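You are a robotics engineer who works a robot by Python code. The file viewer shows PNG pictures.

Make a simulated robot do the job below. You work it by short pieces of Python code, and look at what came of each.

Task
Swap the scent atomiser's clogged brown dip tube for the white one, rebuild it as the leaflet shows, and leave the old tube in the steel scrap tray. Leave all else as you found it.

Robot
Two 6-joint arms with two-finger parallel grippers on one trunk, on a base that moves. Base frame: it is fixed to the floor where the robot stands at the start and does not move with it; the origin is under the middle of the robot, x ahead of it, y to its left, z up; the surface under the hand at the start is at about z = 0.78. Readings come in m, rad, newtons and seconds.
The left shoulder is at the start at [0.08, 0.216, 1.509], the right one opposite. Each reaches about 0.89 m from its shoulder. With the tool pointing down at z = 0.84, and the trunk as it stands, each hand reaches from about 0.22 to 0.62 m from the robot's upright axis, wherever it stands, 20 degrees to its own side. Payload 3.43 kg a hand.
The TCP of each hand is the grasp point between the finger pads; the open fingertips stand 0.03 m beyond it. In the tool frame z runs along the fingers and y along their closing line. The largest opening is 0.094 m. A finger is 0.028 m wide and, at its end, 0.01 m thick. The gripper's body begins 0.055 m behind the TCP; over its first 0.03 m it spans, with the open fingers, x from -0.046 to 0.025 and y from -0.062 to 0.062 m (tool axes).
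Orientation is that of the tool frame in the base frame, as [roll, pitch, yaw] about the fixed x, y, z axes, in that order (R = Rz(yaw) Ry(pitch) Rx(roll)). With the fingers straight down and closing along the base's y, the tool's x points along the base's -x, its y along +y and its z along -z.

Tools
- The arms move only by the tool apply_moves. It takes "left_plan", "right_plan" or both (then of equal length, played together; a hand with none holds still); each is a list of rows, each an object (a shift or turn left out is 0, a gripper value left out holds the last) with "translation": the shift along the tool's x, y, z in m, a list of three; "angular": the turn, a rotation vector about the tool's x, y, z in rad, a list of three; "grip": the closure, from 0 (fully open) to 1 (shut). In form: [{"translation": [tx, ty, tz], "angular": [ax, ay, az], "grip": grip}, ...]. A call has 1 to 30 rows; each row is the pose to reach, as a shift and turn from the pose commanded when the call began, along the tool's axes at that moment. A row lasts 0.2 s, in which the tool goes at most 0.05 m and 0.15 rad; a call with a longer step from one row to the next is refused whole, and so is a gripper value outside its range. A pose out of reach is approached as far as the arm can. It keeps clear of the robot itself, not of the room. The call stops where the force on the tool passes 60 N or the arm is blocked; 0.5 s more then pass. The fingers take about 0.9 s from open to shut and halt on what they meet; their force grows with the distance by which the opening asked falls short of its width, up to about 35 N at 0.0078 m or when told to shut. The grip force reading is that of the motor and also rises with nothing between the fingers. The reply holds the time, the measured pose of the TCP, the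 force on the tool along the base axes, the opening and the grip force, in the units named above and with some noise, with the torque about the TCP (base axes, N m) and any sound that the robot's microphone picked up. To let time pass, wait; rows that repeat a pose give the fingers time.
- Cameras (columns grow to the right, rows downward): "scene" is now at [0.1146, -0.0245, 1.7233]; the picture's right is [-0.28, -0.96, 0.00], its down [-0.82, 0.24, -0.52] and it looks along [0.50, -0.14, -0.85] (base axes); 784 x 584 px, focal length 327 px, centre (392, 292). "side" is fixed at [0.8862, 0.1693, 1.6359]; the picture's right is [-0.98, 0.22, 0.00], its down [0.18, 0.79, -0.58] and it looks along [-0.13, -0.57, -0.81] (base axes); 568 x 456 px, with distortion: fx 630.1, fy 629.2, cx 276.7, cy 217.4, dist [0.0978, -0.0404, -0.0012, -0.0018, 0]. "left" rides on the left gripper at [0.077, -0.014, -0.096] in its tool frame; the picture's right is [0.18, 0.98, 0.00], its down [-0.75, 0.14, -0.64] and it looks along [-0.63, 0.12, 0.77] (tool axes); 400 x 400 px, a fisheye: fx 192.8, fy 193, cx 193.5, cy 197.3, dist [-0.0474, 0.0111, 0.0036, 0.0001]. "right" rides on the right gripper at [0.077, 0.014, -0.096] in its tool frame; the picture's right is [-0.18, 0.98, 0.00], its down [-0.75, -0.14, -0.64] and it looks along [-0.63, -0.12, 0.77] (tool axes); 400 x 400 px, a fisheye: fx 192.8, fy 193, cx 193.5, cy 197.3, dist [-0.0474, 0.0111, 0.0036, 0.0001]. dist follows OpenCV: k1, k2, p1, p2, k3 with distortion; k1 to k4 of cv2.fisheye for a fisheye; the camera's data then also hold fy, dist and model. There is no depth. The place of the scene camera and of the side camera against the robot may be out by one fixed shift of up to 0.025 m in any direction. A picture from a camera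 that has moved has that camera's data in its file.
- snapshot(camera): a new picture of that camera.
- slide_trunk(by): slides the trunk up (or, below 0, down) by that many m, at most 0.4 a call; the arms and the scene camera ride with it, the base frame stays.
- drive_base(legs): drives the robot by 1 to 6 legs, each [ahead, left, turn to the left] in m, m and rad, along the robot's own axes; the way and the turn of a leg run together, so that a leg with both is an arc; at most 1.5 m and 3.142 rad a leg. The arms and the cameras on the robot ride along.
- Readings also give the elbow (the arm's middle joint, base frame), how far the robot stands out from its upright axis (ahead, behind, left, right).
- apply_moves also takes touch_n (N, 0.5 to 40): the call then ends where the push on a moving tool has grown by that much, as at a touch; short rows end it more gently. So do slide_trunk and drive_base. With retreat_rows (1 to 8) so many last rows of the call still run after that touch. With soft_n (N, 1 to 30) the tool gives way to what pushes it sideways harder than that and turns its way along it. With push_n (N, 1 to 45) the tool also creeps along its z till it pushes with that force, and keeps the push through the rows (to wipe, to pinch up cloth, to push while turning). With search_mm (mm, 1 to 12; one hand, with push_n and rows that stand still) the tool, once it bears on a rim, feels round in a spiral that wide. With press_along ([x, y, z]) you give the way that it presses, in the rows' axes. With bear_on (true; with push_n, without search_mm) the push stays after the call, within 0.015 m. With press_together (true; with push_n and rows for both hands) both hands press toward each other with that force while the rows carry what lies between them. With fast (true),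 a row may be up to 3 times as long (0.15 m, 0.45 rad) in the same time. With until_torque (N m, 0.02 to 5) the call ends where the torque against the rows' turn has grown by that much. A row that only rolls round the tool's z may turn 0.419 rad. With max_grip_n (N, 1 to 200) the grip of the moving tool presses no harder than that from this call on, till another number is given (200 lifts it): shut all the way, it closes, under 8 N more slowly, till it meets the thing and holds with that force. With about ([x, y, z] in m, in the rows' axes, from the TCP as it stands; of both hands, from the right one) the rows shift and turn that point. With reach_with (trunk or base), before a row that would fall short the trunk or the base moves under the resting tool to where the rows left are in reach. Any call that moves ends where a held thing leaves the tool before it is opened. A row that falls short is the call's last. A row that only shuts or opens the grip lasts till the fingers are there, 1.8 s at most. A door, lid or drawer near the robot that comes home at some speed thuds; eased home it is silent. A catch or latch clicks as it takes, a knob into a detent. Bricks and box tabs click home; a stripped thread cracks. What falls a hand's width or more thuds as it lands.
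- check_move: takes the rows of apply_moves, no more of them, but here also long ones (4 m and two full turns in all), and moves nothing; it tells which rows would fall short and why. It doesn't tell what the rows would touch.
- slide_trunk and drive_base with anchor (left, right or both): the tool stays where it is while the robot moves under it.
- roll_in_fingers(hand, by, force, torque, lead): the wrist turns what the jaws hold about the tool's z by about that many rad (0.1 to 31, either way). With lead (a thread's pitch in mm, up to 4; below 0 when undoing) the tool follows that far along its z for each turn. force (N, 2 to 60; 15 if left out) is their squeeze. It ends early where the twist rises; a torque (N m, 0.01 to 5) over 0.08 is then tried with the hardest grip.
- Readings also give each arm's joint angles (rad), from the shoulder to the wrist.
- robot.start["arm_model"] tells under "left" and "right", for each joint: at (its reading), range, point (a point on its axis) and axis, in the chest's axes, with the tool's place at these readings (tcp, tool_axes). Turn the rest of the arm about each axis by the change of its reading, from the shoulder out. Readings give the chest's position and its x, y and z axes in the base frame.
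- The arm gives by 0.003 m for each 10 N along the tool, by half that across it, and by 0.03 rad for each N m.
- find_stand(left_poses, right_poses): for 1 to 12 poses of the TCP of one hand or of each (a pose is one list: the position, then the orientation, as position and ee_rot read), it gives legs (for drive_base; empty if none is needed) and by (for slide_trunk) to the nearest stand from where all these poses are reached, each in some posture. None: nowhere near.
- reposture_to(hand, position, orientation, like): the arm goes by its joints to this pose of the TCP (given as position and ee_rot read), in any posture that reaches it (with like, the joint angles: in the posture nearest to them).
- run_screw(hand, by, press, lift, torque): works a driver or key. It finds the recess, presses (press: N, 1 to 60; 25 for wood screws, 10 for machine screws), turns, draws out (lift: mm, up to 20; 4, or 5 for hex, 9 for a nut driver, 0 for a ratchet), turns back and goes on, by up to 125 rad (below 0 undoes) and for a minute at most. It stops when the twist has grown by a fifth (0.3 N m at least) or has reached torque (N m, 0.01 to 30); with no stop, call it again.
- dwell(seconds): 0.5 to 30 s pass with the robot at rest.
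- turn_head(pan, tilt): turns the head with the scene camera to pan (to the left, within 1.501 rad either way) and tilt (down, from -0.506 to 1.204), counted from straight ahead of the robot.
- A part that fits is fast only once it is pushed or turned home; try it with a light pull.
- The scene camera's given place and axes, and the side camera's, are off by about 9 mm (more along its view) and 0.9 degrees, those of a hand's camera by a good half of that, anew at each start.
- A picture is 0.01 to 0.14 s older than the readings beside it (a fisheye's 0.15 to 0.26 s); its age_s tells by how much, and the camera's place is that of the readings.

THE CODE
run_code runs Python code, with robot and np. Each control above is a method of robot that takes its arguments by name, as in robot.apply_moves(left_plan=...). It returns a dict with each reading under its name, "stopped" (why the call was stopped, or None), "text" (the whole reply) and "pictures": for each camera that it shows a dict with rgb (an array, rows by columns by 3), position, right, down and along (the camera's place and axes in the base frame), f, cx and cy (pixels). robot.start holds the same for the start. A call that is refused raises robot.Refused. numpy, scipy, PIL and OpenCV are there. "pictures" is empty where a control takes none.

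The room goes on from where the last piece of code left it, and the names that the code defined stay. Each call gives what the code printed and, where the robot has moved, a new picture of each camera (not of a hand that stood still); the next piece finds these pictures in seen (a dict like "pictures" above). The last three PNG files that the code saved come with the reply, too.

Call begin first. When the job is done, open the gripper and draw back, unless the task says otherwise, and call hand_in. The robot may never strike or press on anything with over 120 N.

Request:
begin()

```text
The code runs in /workdir/runs/start0.
t: 0.0
left_position: [0.5007, 0.0504, 1.0228]
left_ee_rot: [-3.142, -0.001, 3.14]
left_wrist_force: [-0.5, 0.7, 0.3]
left_moment: [0.02, -0.04, 0.0]
left_opening: 0.0939
left_grasp_force: 0.0
left_joint angles: [-0.374, 0.283, 0.0, 1.585, 0.0, -1.866, 0.374]
left_elbow: [0.2065, 0.1688, 1.1723]
right_position: [0.4511, -0.4735, 1.068]
right_ee_rot: [-3.141, 0.0, -3.14]
right_wrist_force: [-0.5, 1.2, 0.7]
right_moment: [0.01, 0.01, -0.01]
right_opening: 0.0944
right_grasp_force: 0.1
right_joint angles: [0.609, 0.314, 0.0, 1.684, 0.0, -2.0, -0.609]
right_elbow: [0.2019, -0.2997, 1.1741]
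trunk travel left (down, up): [-0.84, 0.0]
robot x, y, heading: [0.0025, 0.0003, 0.002]
stands out: [0.55, 0.332, 0.306, 0.536]
chest position: [0.0005, 0.0006, 1.5085]
chest axes: [[1.0, 0.0, -0.0002], [0.0, 1.0, 0.0001], [0.0002, -0.0001, 1.0]]
head pan, tilt: [-0.281, 1.025]
at 0 s; pictures: scene, right, left, side
```

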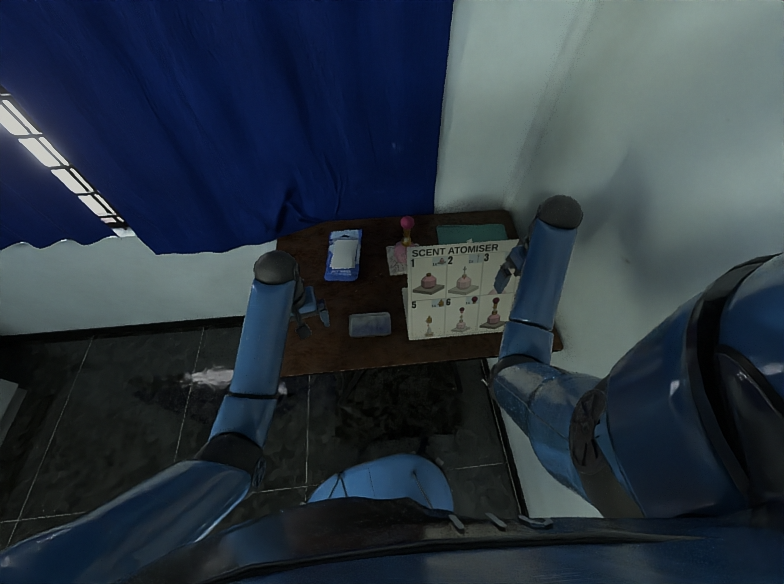

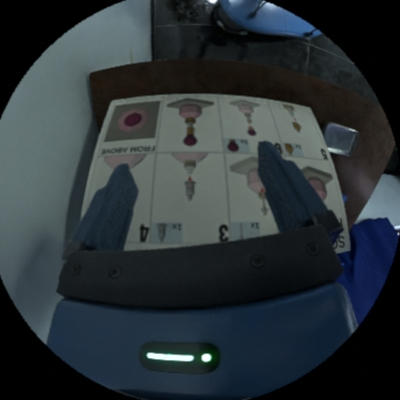

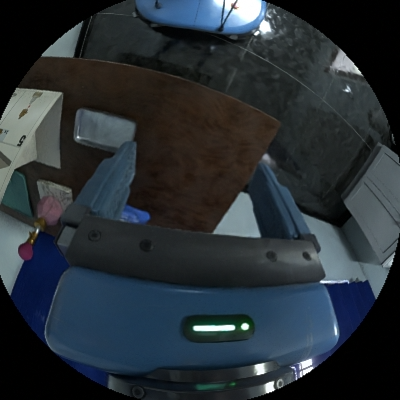

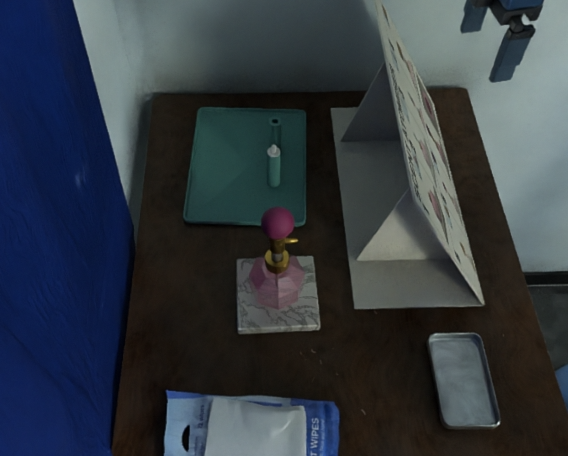

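```python
from PIL import Image
import cv2, json
def up(img, box=None, s=3, name='a.png', gain=1.0):
    im = img if box is None else img[box[1]:box[3], box[0]:box[2]]
    im = np.clip(im.astype(float)*gain,0,255).astype(np.uint8)
    im = cv2.resize(im, None, fx=s, fy=s, interpolation=cv2.INTER_CUBIC)
    Image.fromarray(im).save(name)
P = robot.start['pictures']
for k,v in P.items():
    print(k, {a:(b if a!='rgb' else b.shape) for a,b in v.items()})
up(P['scene']['rgb'], (380,200,580,360), 6, 'a.png',1.6)
up(P['side']['rgb'], (170,90,370,350), 4, 'b.png',1.5)
up(P['right']['rgb'][::-1,::-1], (40,130,340,330), 4, 'c.png',1.6)
print(robot.start['arm_model'])
print([k for k in robot.start])
```

```text
scene {'position': array([ 0.1146, -0.0245,  1.7233]), 'right': array([-0.2775, -0.9607,  0.    ]), 'down': array([-0.8211,  0.2372, -0.5192]), 'along': array([ 0.4989, -0.1441, -0.8546]), 'f': 326.8, 'cx': 392.0, 'cy': 292.0, 'age_s': 0.045, 'rgb': (584, 784, 3)}
right {'position': array([ 0.3733, -0.4591,  1.1652]), 'right': array([0.1853, 0.9827, 0.0012]), 'down': array([ 0.7537, -0.1429,  0.6415]), 'along': array([ 0.6306, -0.1179, -0.7671]), 'f': 192.8, 'cx': 193.5, 'cy': 197.3, 'fy': 193.0, 'dist': array([-0.0474,  0.0111,  0.0036,  0.0001]), 'model': 'fisheye', 'age_s': 0.164, 'rgb': (400, 400, 3)}
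left {'position': array([0.4236, 0.0367, 1.1192]), 'right': array([-1.832e-01,  9.831e-01,  5.000e-04]), 'down': array([0.7533, 0.1401, 0.6427]), 'along': array([ 0.6317,  0.1181, -0.7662]), 'f': 192.8, 'cx': 193.5, 'cy': 197.3, 'fy': 193.0, 'dist': array([-0.0474,  0.0111,  0.0036,  0.0001]), 'model': 'fisheye', 'age_s': 0.237, 'rgb': (400, 400, 3)}
side {'position': array([0.8862, 0.1693, 1.6359]), 'right': array([-0.9757,  0.2192,  0.    ]), 'down': array([ 0.1783,  0.7934, -0.582 ]), 'along': array([-0.1276, -0.5678, -0.8132]), 'f': 630.1, 'cx': 276.7, 'cy': 217.4, 'fy': 629.2, 'dist': array([ 0.0978, -0.0404, -0.0012, -0.0018,  0.    ]), 'model': 'radial', 'age_s': 0.114, 'rgb': (456, 568, 3)}
{'left': {'at': [-0.37385, 0.28239, 0.0, 1.58424, 0.0, -1.86663, 0.37385], 'range': [[-1.8675, 1.8675], [-1.15192, 2.16421], [0.0, 0.0], [0.03491, 2.56563], [-2.86234, 2.86234], [-2.00713, 2.00713], [-3.00197, 3.00197]], 'point': [[0.0797, 0.2158, 0.1021], [0.0797, 0.2158, 0.0002], [0.1079, 0.2047, -0.1042], [0.2069, 0.1659, -0.3375], [0.3074, 0.1264, -0.3433], [0.4997, 0.051, -0.2803], [0.4997, 0.051, -0.3503]], 'axis': [[-0.0002, 0.0001, 1.0], [-0.3653, -0.9309, 0.0], [0.0, 0.0, 0.0], [-0.3653, -0.9309, 0.0], [-0.8904, 0.3494, -0.2917], [-0.3653, -0.9309, 0.0], [-0.0003, 0.0001, 1.0]], 'slides': [False, False, False, False, False, False, False], 'tcp': [0.4997, 0.0509, -0.4853], 'tool_axes': [[-1.0, 0.0, -0.0003], [0.0, 1.0, -0.0001], [0.0003, -0.0001, -1.0]]}, 'right': {'at': [0.60929, 0.31468, 0.0, 1.68512, -0.00017, -1.99962, -0.60929], 'range': [[-1.8675, 1.8675], [-1.15192, 2.16421], [0.0, 0.0], [0.03491, 2.56563], [-2.86234, 2.86234], [-2.00713, 2.00713], [-3.00197, 3.00197]], 'point': [[0.0797, -0.2155, 0.1021], [0.0797, -0.2155, 0.0002], [0.1073, -0.2348, -0.1031], [0.2006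, -0.2999, -0.3329], [0.289, -0.3616, -0.3243], [0.4501, -0.4739, -0.2344], [0.4501, -0.4739, -0.3044]], 'axis': [[0.0002, -0.0001, -1.0], [-0.5723, -0.8201, 0.0], [0.0, 0.0, 0.0], [-0.5723, -0.8201, 0.0], [0.7457, -0.5204, 0.4162], [-0.5723, -0.8201, 0.0], [0.0003, -0.0002, -1.0]], 'slides': [False, False, False, False, False, False, False], 'tcp': [0.4501, -0.474, -0.4394], 'tool_axes': [[-1.0, 0.0, -0.0003], [0.0, 1.0, -0.0002], [0.0003, -0.0002, -1.0]]}}
['stopped', 'text', 't', 'left_position', 'left_ee_rot', 'left_wrist_force', 'left_moment', 'left_opening', 'left_grasp_force', 'left_joint angles', 'left_elbow', 'right_position', 'right_ee_rot', 'right_wrist_force', 'right_moment', 'right_opening', 'right_grasp_force', 'right_joint angles', 'right_elbow', 'trunk travel left (down, up)', 'robot x, y, heading', 'stands out', 'chest position', 'chest axes', 'head pan, tilt', 'pictures', 'arm_model']
at 0 s; pictures: a.png, b.png, c.png
```

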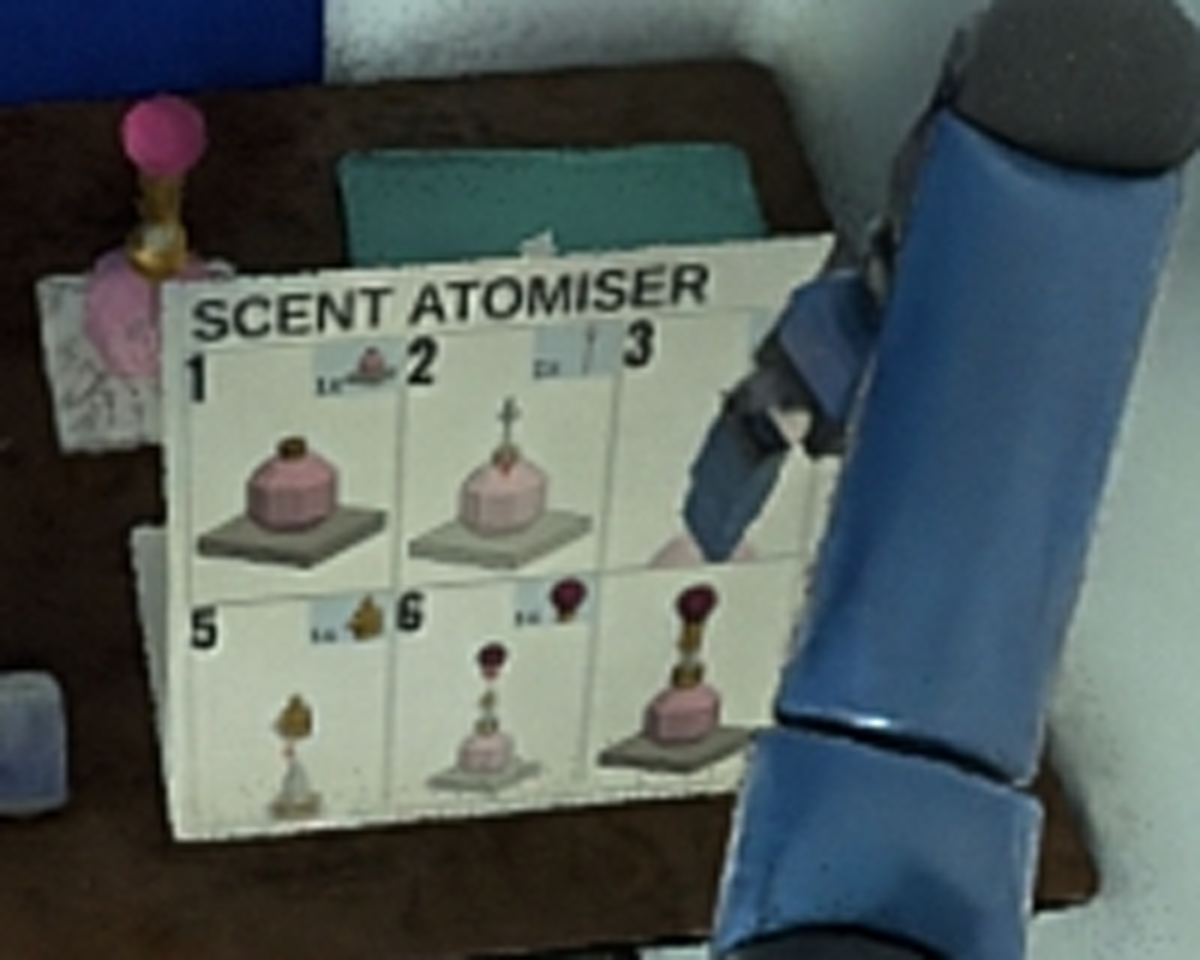

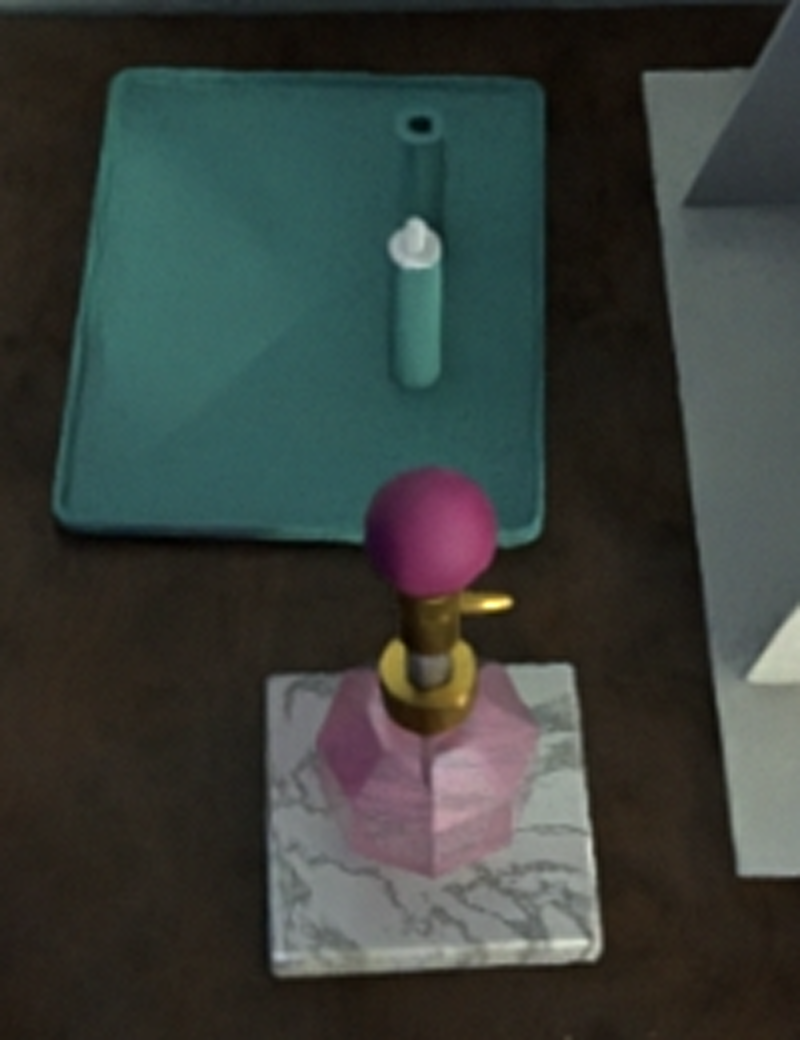

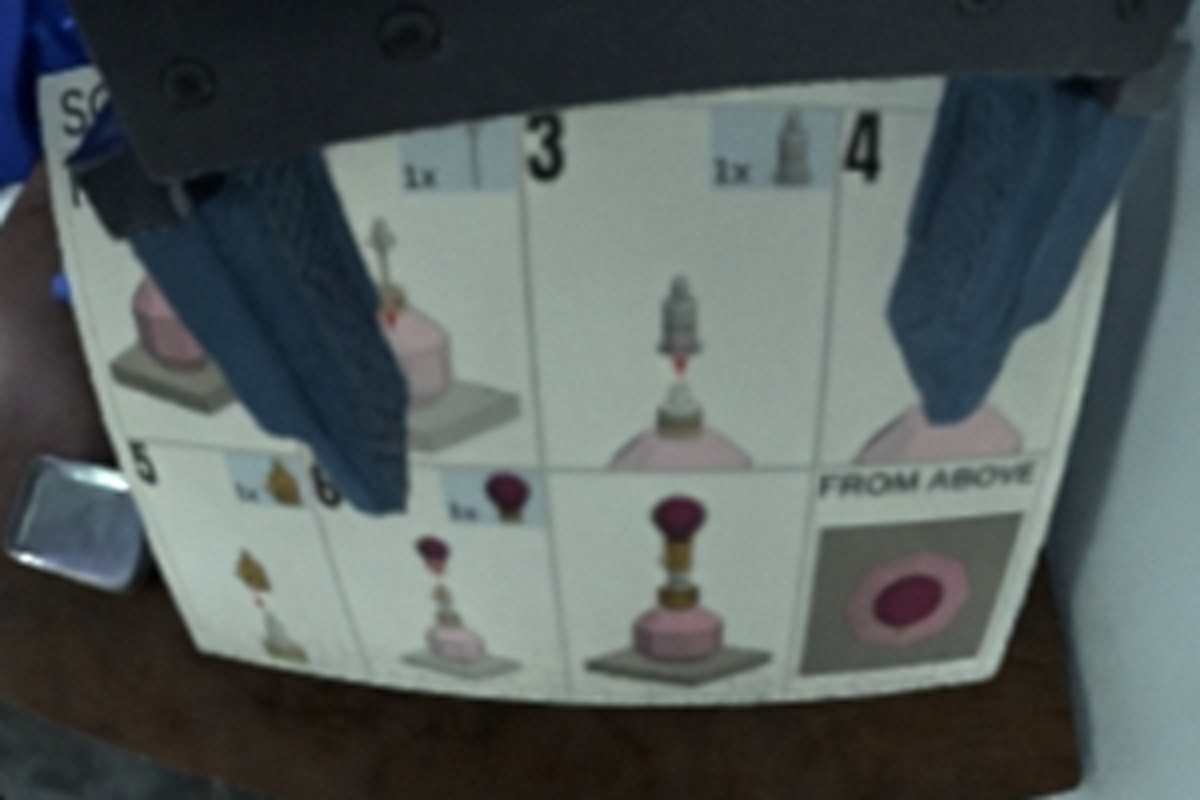

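```python
from scipy.spatial.transform import Rotation as Rot
np.set_printoptions(precision=4, suppress=True)
def ray(c, uv):
    uv=np.array(uv,float)
    K=np.array([[c['f'],0,c['cx']],[0,c.get('fy',c['f']),c['cy']],[0,0,1]])
    m=c.get('model')
    if m=='fisheye':
        x=(uv[0]-c['cx'])/c['f']; y=(uv[1]-c['cy'])/c['fy']
        rd=np.hypot(x,y); k=c['dist']; th=rd
        for _ in range(20):
            f=th*(1+k[0]*th**2+k[1]*th**4+k[2]*th**6+k[3]*th**8)-rd
            d=1+3*k[0]*th**2+5*k[1]*th**4+7*k[2]*th**6+9*k[3]*th**8
            th-=f/d
        v=np.array([np.sin(th)*x/max(rd,1e-9),np.sin(th)*y/max(rd,1e-9),np.cos(th)])
    elif m=='radial':
        p=cv2.undistortPoints(uv.reshape(1,1,2),K,np.array(c['dist']))[0,0]; v=np.array([p[0],p[1],1])
    else:
        v=np.array([(uv[0]-c['cx'])/c['f'],(uv[1]-c['cy'])/c['f'],1])
    d=v[0]*np.array(c['right'])+v[1]*np.array(c['down'])+v[2]*np.array(c['along'])
    return np.array(c['position']), d/np.linalg.norm(d)
def proj(c,p):
    p=np.atleast_2d(np.array(p,float))-c['position']
    x=p@np.array(c['right']); y=p@np.array(c['down']); z=p@np.array(c['along'])
    m=c.get('model')
    if m=='fisheye':
        r=np.hypot(x,y); th=np.arctan2(r,z); k=c['dist']
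        rd=th*(1+k[0]*th**2+k[1]*th**4+k[2]*th**6+k[3]*th**8)
        u=c['cx']+c['f']*rd*x/np.maximum(r,1e-12); v=c['cy']+c['fy']*rd*y/np.maximum(r,1e-12)
    elif m=='radial':
        a=x/z;b=y/z;r2=a*a+b*b;k1,k2,p1,p2,k3=c['dist']; s=1+k1*r2+k2*r2**2+k3*r2**3
        u=c['cx']+c['f']*(a*s+2*p1*a*b+p2*(r2+2*a*a)); v=c['cy']+c['fy']*(b*s+p1*(r2+2*b*b)+2*p2*a*b)
    else:
        u=c['cx']+c['f']*x/z; v=c['cy']+c['f']*y/z
    return np.squeeze(np.stack([u,v],-1))
def tri(*obs):
    A=np.zeros((3,3));b=np.zeros(3);rs=[]
    for c,uv in obs:
        o,d=ray(c,uv);M=np.eye(3)-np.outer(d,d);A+=M;b+=M@o;rs.append((o,M))
    p=np.linalg.solve(A,b)
    return p,np.array([np.linalg.norm(M@(p-o)) for o,M in rs])
def onz(c,uv,z):
    o,d=ray(c,uv); return o+d*(z-o[2])/d[2]
S0=P['side'];C0=P['scene']
print('bulb',tri((S0,(277.7,223)),(C0,(407.3,222.5))), tri((S0,(277.7,223)),(C0,(407.3,222.5)),(P['left'],(26,252))))
print('white tip',tri((S0,(273.7,145)),(C0,(471,238.5))))
print('marble near corner',tri((S0,(320,327)),(C0,(390.5,275))))
print('tray',tri((S0,(464,381)),(C0,(369.5,324))))
print('leaflet bottom left',tri((S0,(484,303)),(C0,(409,340))))
for n,uv in dict(g1=(198,108),g2=(306,111),g3=(305,225),g4=(184,220),t1=(151,93),t2=(468,88),post1=(274,184),post2=(276,152),m1=(237,333),m2=(320,331),l1=(355,308),l2=(332,108),w1=(166,392),w2=(339,402)).items():
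    print(n,onz(S0,uv,0.78))
o,d=ray(C0,(407,247));
for z in (0.95,1.0,1.03,1.06):
    p=onz(C0,(407,247),z);print(p,proj(S0,p), onz(C0,(519,239),z))
up(P['side']['rgb'], None, 2, 'b.png',1.5)
```

```text
bulb (array([ 0.782 , -0.2721,  0.9779]), array([0.0079, 0.0079])) (array([ 0.7781, -0.2778,  0.9757]), array([0.0069, 0.0123, 0.011 ]))
white tip (array([ 0.7399, -0.4874,  0.8815]), array([0.0082, 0.0082]))
marble near corner (array([ 0.7325, -0.2052,  0.7888]), array([0.0094, 0.0094]))
tray (array([ 0.5641, -0.0858,  0.7974]), array([0.0056, 0.0056]))
leaflet bottom left (array([ 0.4837, -0.1926,  0.7873]), array([0.0083, 0.0083]))
g1 [ 0.8414 -0.7102  0.78  ]
g2 [ 0.6433 -0.6581  0.78  ]
g3 [ 0.7096 -0.4029  0.78  ]
g4 [ 0.9033 -0.4568  0.78  ]
t1 [ 0.9233 -0.7692  0.78  ]
t2 [ 0.3235 -0.6474  0.78  ]
post1 [ 0.7408 -0.499   0.78  ]
post2 [ 0.7213 -0.5702  0.78  ]
m1 [ 0.8548 -0.2366  0.78  ]
m2 [ 0.7348 -0.2129  0.78  ]
l1 [ 0.6734 -0.2379  0.78  ]
l2 [ 0.5932 -0.6549  0.78  ]
w1 [ 0.9662 -0.1717  0.78  ]
w2 [ 0.7368 -0.1052  0.78  ]
[ 0.7063 -0.2426  0.95  ] [342.6557 248.5635] [ 0.6408 -0.5825  0.95  ]
[ 0.6681 -0.2285  1.    ] [379.5761 230.1329] [ 0.6068 -0.5464  1.    ]
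[ 0.6451 -0.22    1.03  ] [403.9088 218.0075] [ 0.5864 -0.5248  1.03  ]
[ 0.6222 -0.2116  1.06  ] [430.1368 204.9553] [ 0.5659 -0.5031  1.06  ]
at 0 s; pictures: b.png
```

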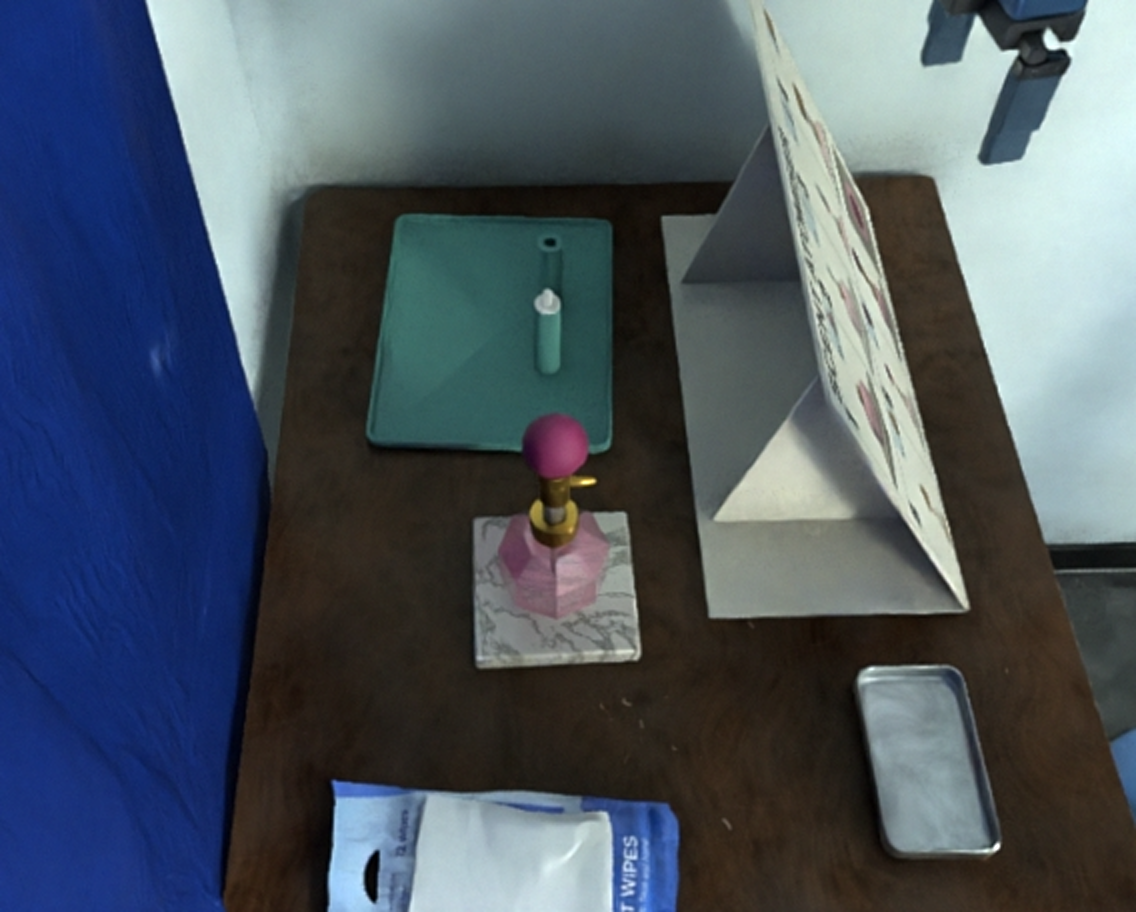

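```python
last=dict(robot.start)
def upd(r):
    global last
    for k,v in r.items():
        if k!='pictures': last[k]=v
    return r
def pose(h):
    return np.array(last[h+'_position'],float), Rot.from_euler('xyz',last[h+'_ee_rot']).as_matrix()
def Rz(a): return Rot.from_euler('z',a,degrees=True).as_matrix()
def Ry(a): return Rot.from_euler('y',a,degrees=True).as_matrix()
def Rx(a): return Rot.from_euler('x',a,degrees=True).as_matrix()
DOWN=np.diag([-1.,1,-1])
def ori(yaw=0,pitch=0,spin=0):
    # pitch: fingers lean forward (90 = level, along yaw); spin about tool z
    return Rz(yaw)@Ry(-pitch)@DOWN@Rz(spin)
def rows_to(h,p,R=None,step=0.04,astep=0.12,grip=None,nmin=1):
    p0,R0=pose(h)
    if R is None: R=R0
    d=R0.T@(np.array(p,float)-p0); w=Rot.from_matrix(R0.T@R).as_rotvec()
    n=int(max(nmin,np.ceil(np.linalg.norm(d)/step),np.ceil(np.linalg.norm(w)/astep)))
    rows=[]
    for i in range(1,n+1):
        r={'translation':(d*i/n).tolist(),'angular':(w*i/n).tolist()}
        if grip is not None: r['grip']=grip
        rows.append(r)
    return rows
def st(h,r=None):
    p,R=pose(h)
    print(h,'t',last['t'],'p',p,'z',R[:,2],'y',R[:,1],'F',last[h+'_wrist_force'],'M',last[h+'_moment'],'open',last[h+'_opening'],'gf',last[h+'_grasp_force'],'stop',last['stopped'])
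def go(h,p,R=None,step=0.04,astep=0.12,grip=None,quiet=False,**kw):
    rows=rows_to(h,p,R,step,astep,grip)
    assert len(rows)<=30,len(rows)
    r=upd(robot.apply_moves(**{h+'_plan':rows},**kw))
    if not quiet: st(h)
    if r['stopped']: print(r['text'])
    return r
def chk(h,p,R=None):
    rows=rows_to(h,p,R,0.1,0.3)
    r=robot.check_move(**{h+'_plan':rows}); print(r['text']); return r
def snap(c):
    r=robot.snapshot(camera=c); upd(r); return r['pictures'][c]
chk('right',[0.45,-0.42,1.05],ori(-12,35))
```

```text
every row is in reach
at 0 s; pictures: scene, side
```

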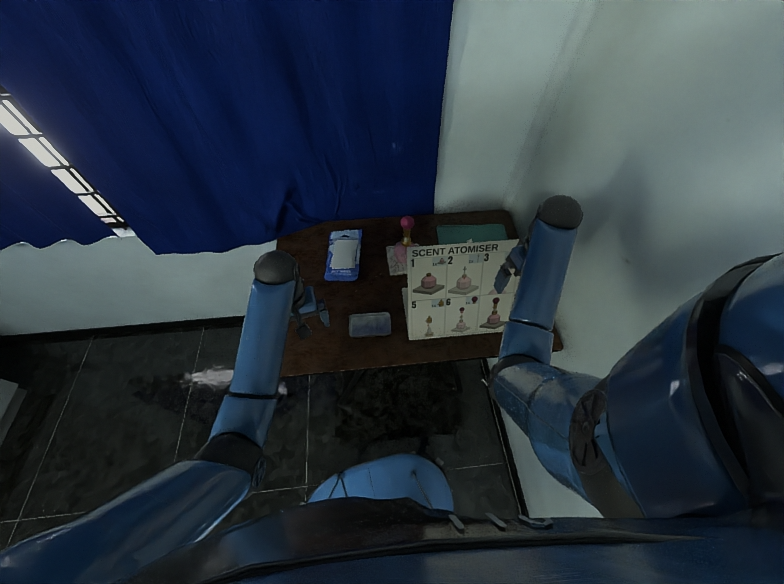

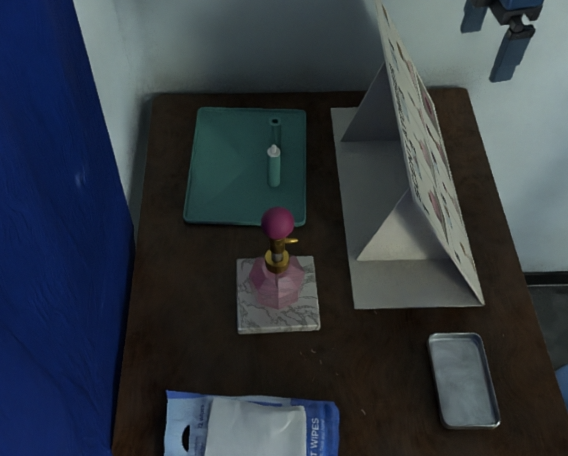

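```python
def rect(c,center,f=600,size=(800,600),upv=(0,0,1),gain=1.4,name=None):
    o=np.array(c['position']);a=np.array(center,float)-o;a/=np.linalg.norm(a)
    r=np.cross(a,upv);r/=np.linalg.norm(r);d=np.cross(a,r)
    W,H=size;u,v=np.meshgrid(np.arange(W)-W/2,np.arange(H)-H/2)
    pts=o+a+u.reshape(-1,1)/f*r+v.reshape(-1,1)/f*d
    uv=proj(c,pts).reshape(H,W,2).astype(np.float32)
    im=cv2.remap(c['rgb'],uv[...,0],uv[...,1],cv2.INTER_CUBIC)
    im=np.clip(im*float(gain),0,255).astype(np.uint8)
    if name: Image.fromarray(im).save(name)
    return dict(position=o,right=r,down=d,along=a,f=f,cx=W/2,cy=H/2,rgb=im)
go('right',[0.47,-0.44,1.03],ori(-12,45))
c=snap('right')
_=rect(c,[0.52,-0.42,0.91],f=600,size=(1100,800),name='a.png')
```

```text
right t 1.9 p [ 0.4688 -0.4403  1.0309] z [ 0.6913 -0.1508 -0.7067] y [0.2135 0.9769 0.0004] F [0.4, -0.6, 0.3] M [-0.01, -0.01, 0.03] open 0.0944 gf 0.1 stop None
at 2 s; pictures: scene, right, side, a.png
```

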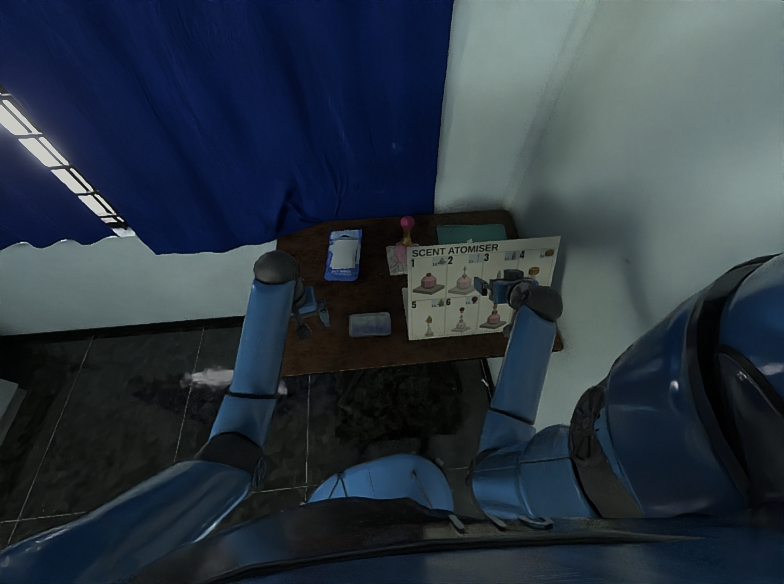

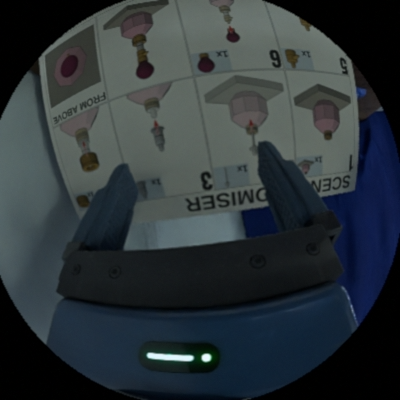

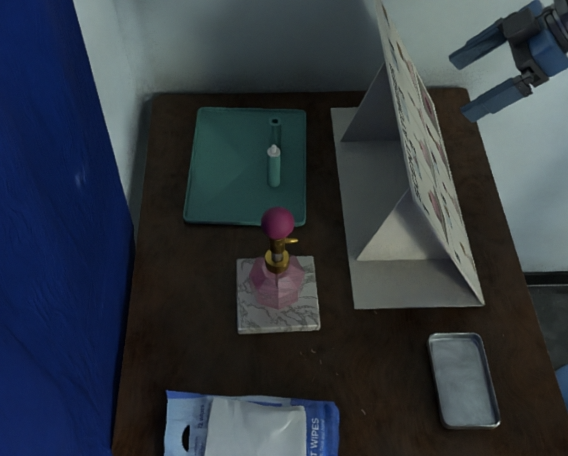

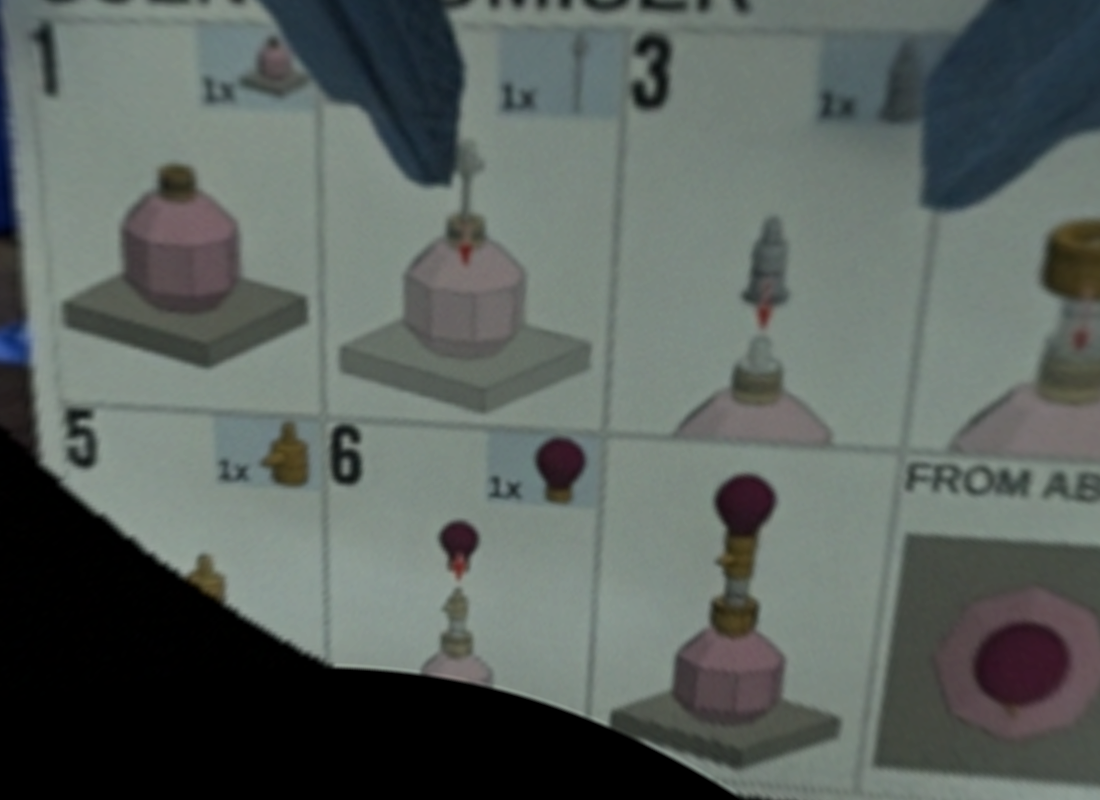

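```python
go('right',[0.47,-0.51,1.05],ori(-18,45))
c=snap('right')
_=rect(c,[0.515,-0.54,0.95],f=700,size=(900,800),name='a.png',gain=1.6)
go('right',[0.43,-0.50,0.96],ori(-15,45))
c=snap('right')
_=rect(c,[0.44,-0.50,0.85],f=700,size=(1000,800),name='b.png',gain=1.6)
go('right',[0.465,-0.30,0.95],ori(-10,45))
c=snap('right')
_=rect(c,[0.50,-0.29,0.85],f=700,size=(1000,800),name='c.png',gain=1.6)
```

```text
right t 3.0 p [ 0.4702 -0.5108  1.0483] z [ 0.6764 -0.2148 -0.7046] y [0.3051 0.9523 0.0025] F [0.4, -0.4, 0.4] M [0.01, -0.01, 0.0] open 0.0944 gf 0.1 stop None
right t 4.0 p [ 0.429  -0.5002  0.9592] z [ 0.68   -0.185  -0.7095] y [ 0.2601  0.9656 -0.0025] F [-0.4, -0.5, 0.5] M [-0.01, 0.0, 0.0] open 0.0944 gf 0.1 stop None
right t 5.6 p [ 0.4673 -0.3012  0.9533] z [ 0.6963 -0.1215 -0.7074] y [0.1723 0.985  0.0004] F [-0.6, 0.1, -0.1] M [0.03, 0.01, 0.01] open 0.0944 gf 0.0 stop None
at 6 s; pictures: scene, right, side, a.png, b.png, c.png
```

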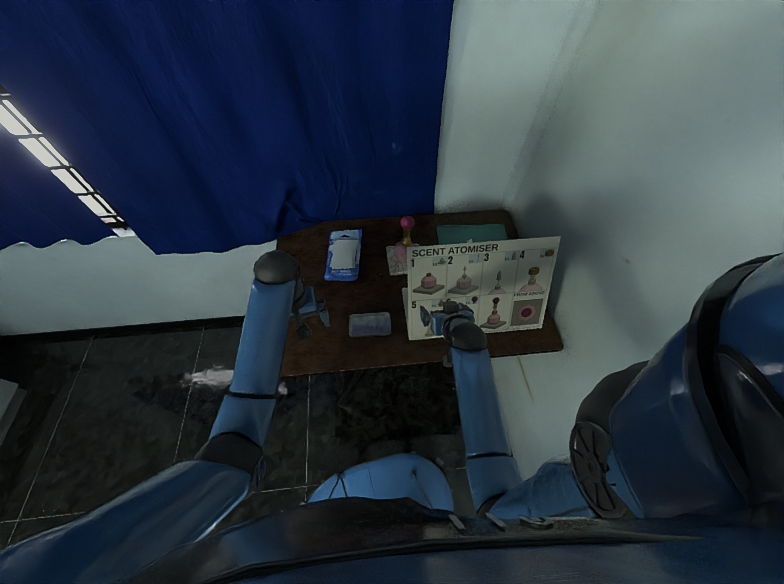

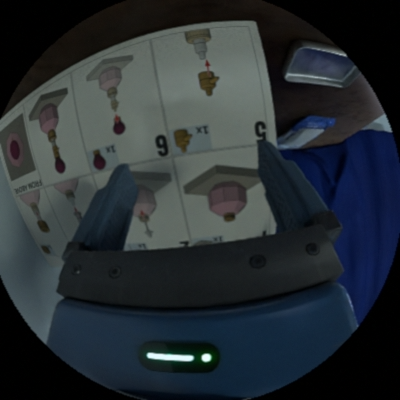

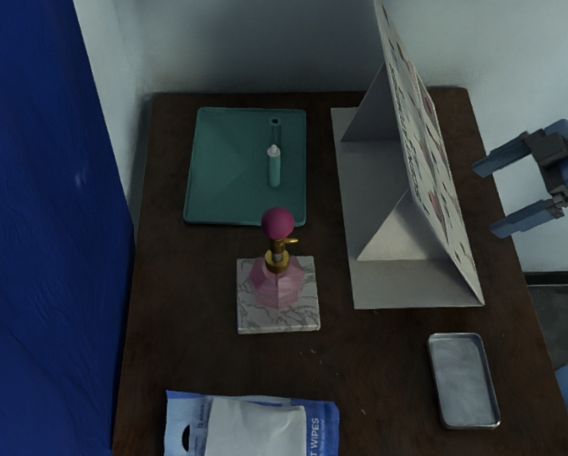

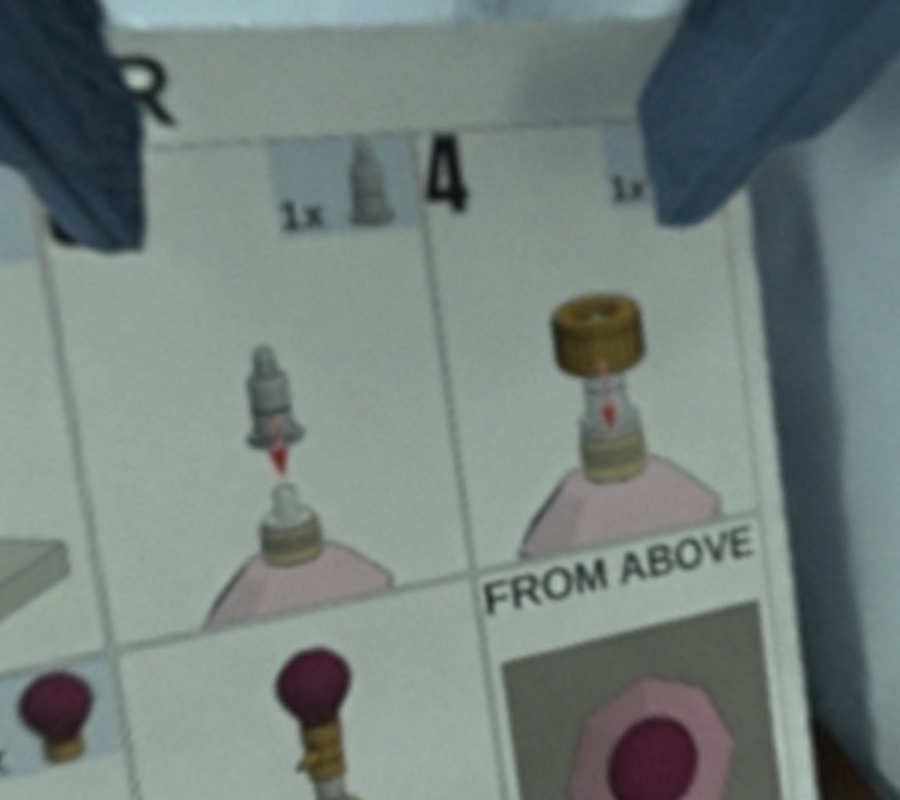

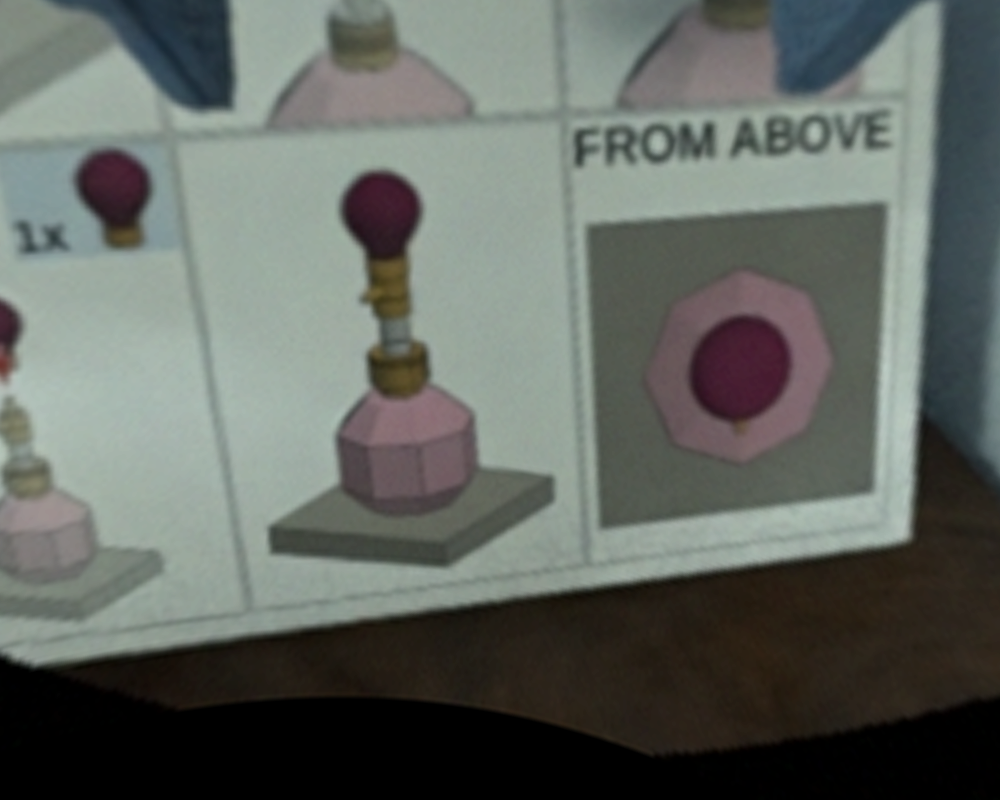

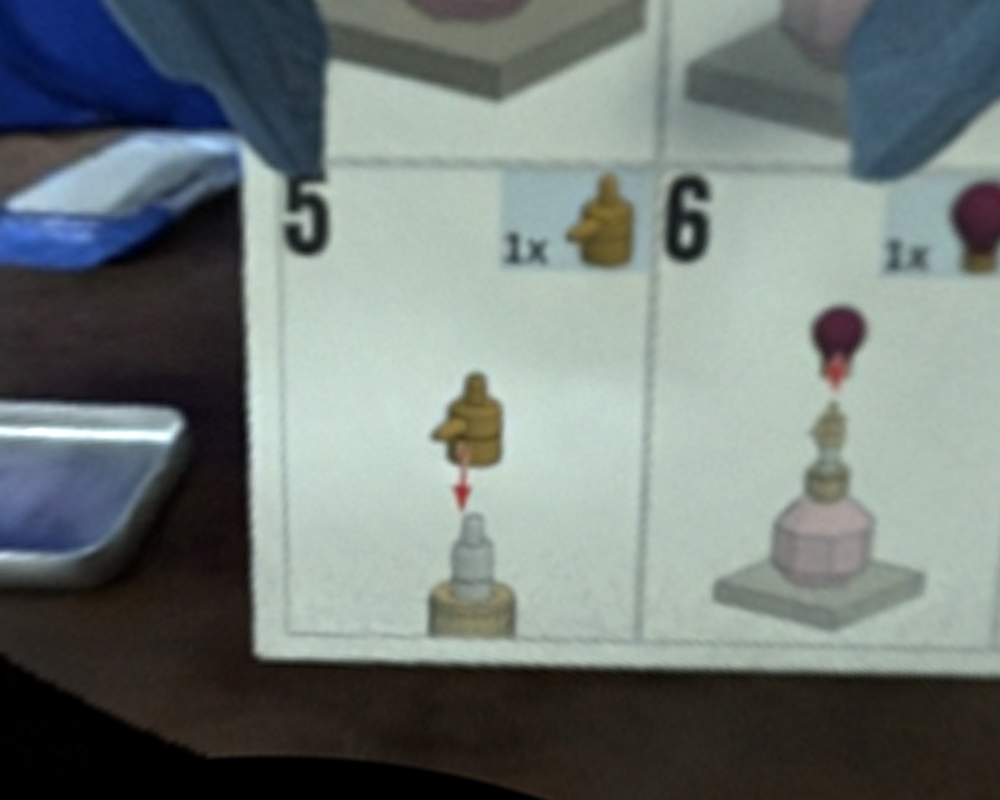

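```python
go('right',[0.42,-0.30,1.12],ori(-10,20))
go('left',[0.36,0.26,1.0],ori(-20,30))
chk('left',[0.33,0.25,0.80],ori(-40,45))
go('left',[0.33,0.25,0.80],ori(-40,45))
c=snap('left')
_=rect(c,[0.6,-0.05,0.35],f=400,size=(1000,800),name='a.png',gain=2.2)
print(last['text'])
```

```text
right t 7.1 p [ 0.4195 -0.2991  1.1176] z [ 0.3383 -0.0616 -0.939 ] y [ 0.1752  0.9845 -0.0015] F [0.4, 0.0, 0.2] M [0.03, -0.01, 0.01] open 0.0944 gf 0.1 stop None
left t 8.9 p [0.3612 0.2528 1.0004] z [ 0.4599 -0.1637 -0.8727] y [ 0.3329  0.943  -0.0014] F [0.3, 0.5, -0.4] M [-0.05, 0.01, -0.03] open 0.0939 gf 0.0 stop None
left hand would fall short: row 1, 2, 3 (row 1: the arm would meet the robot's body; short by 0.063 m and 0.14 rad; no clear posture reaches the last pose from here; it does with the base 0.0 m ahead and 0.1 to the left; it does with the tool turned by [-0.14, 0.122, -0.192] rad about the base axes; with reach_with the robot looks for a place from which the rows are in reach)
left t 9.2 p [0.3611 0.2543 0.996 ] z [ 0.4581 -0.1688 -0.8727] y [ 0.3404  0.9403 -0.0031] F [0.2, -0.2, -0.2] M [0.05, -0.01, 0.01] open 0.0939 gf 0.1 stop None
taken
at 9 s; pictures: scene, right, left, side, a.png
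```

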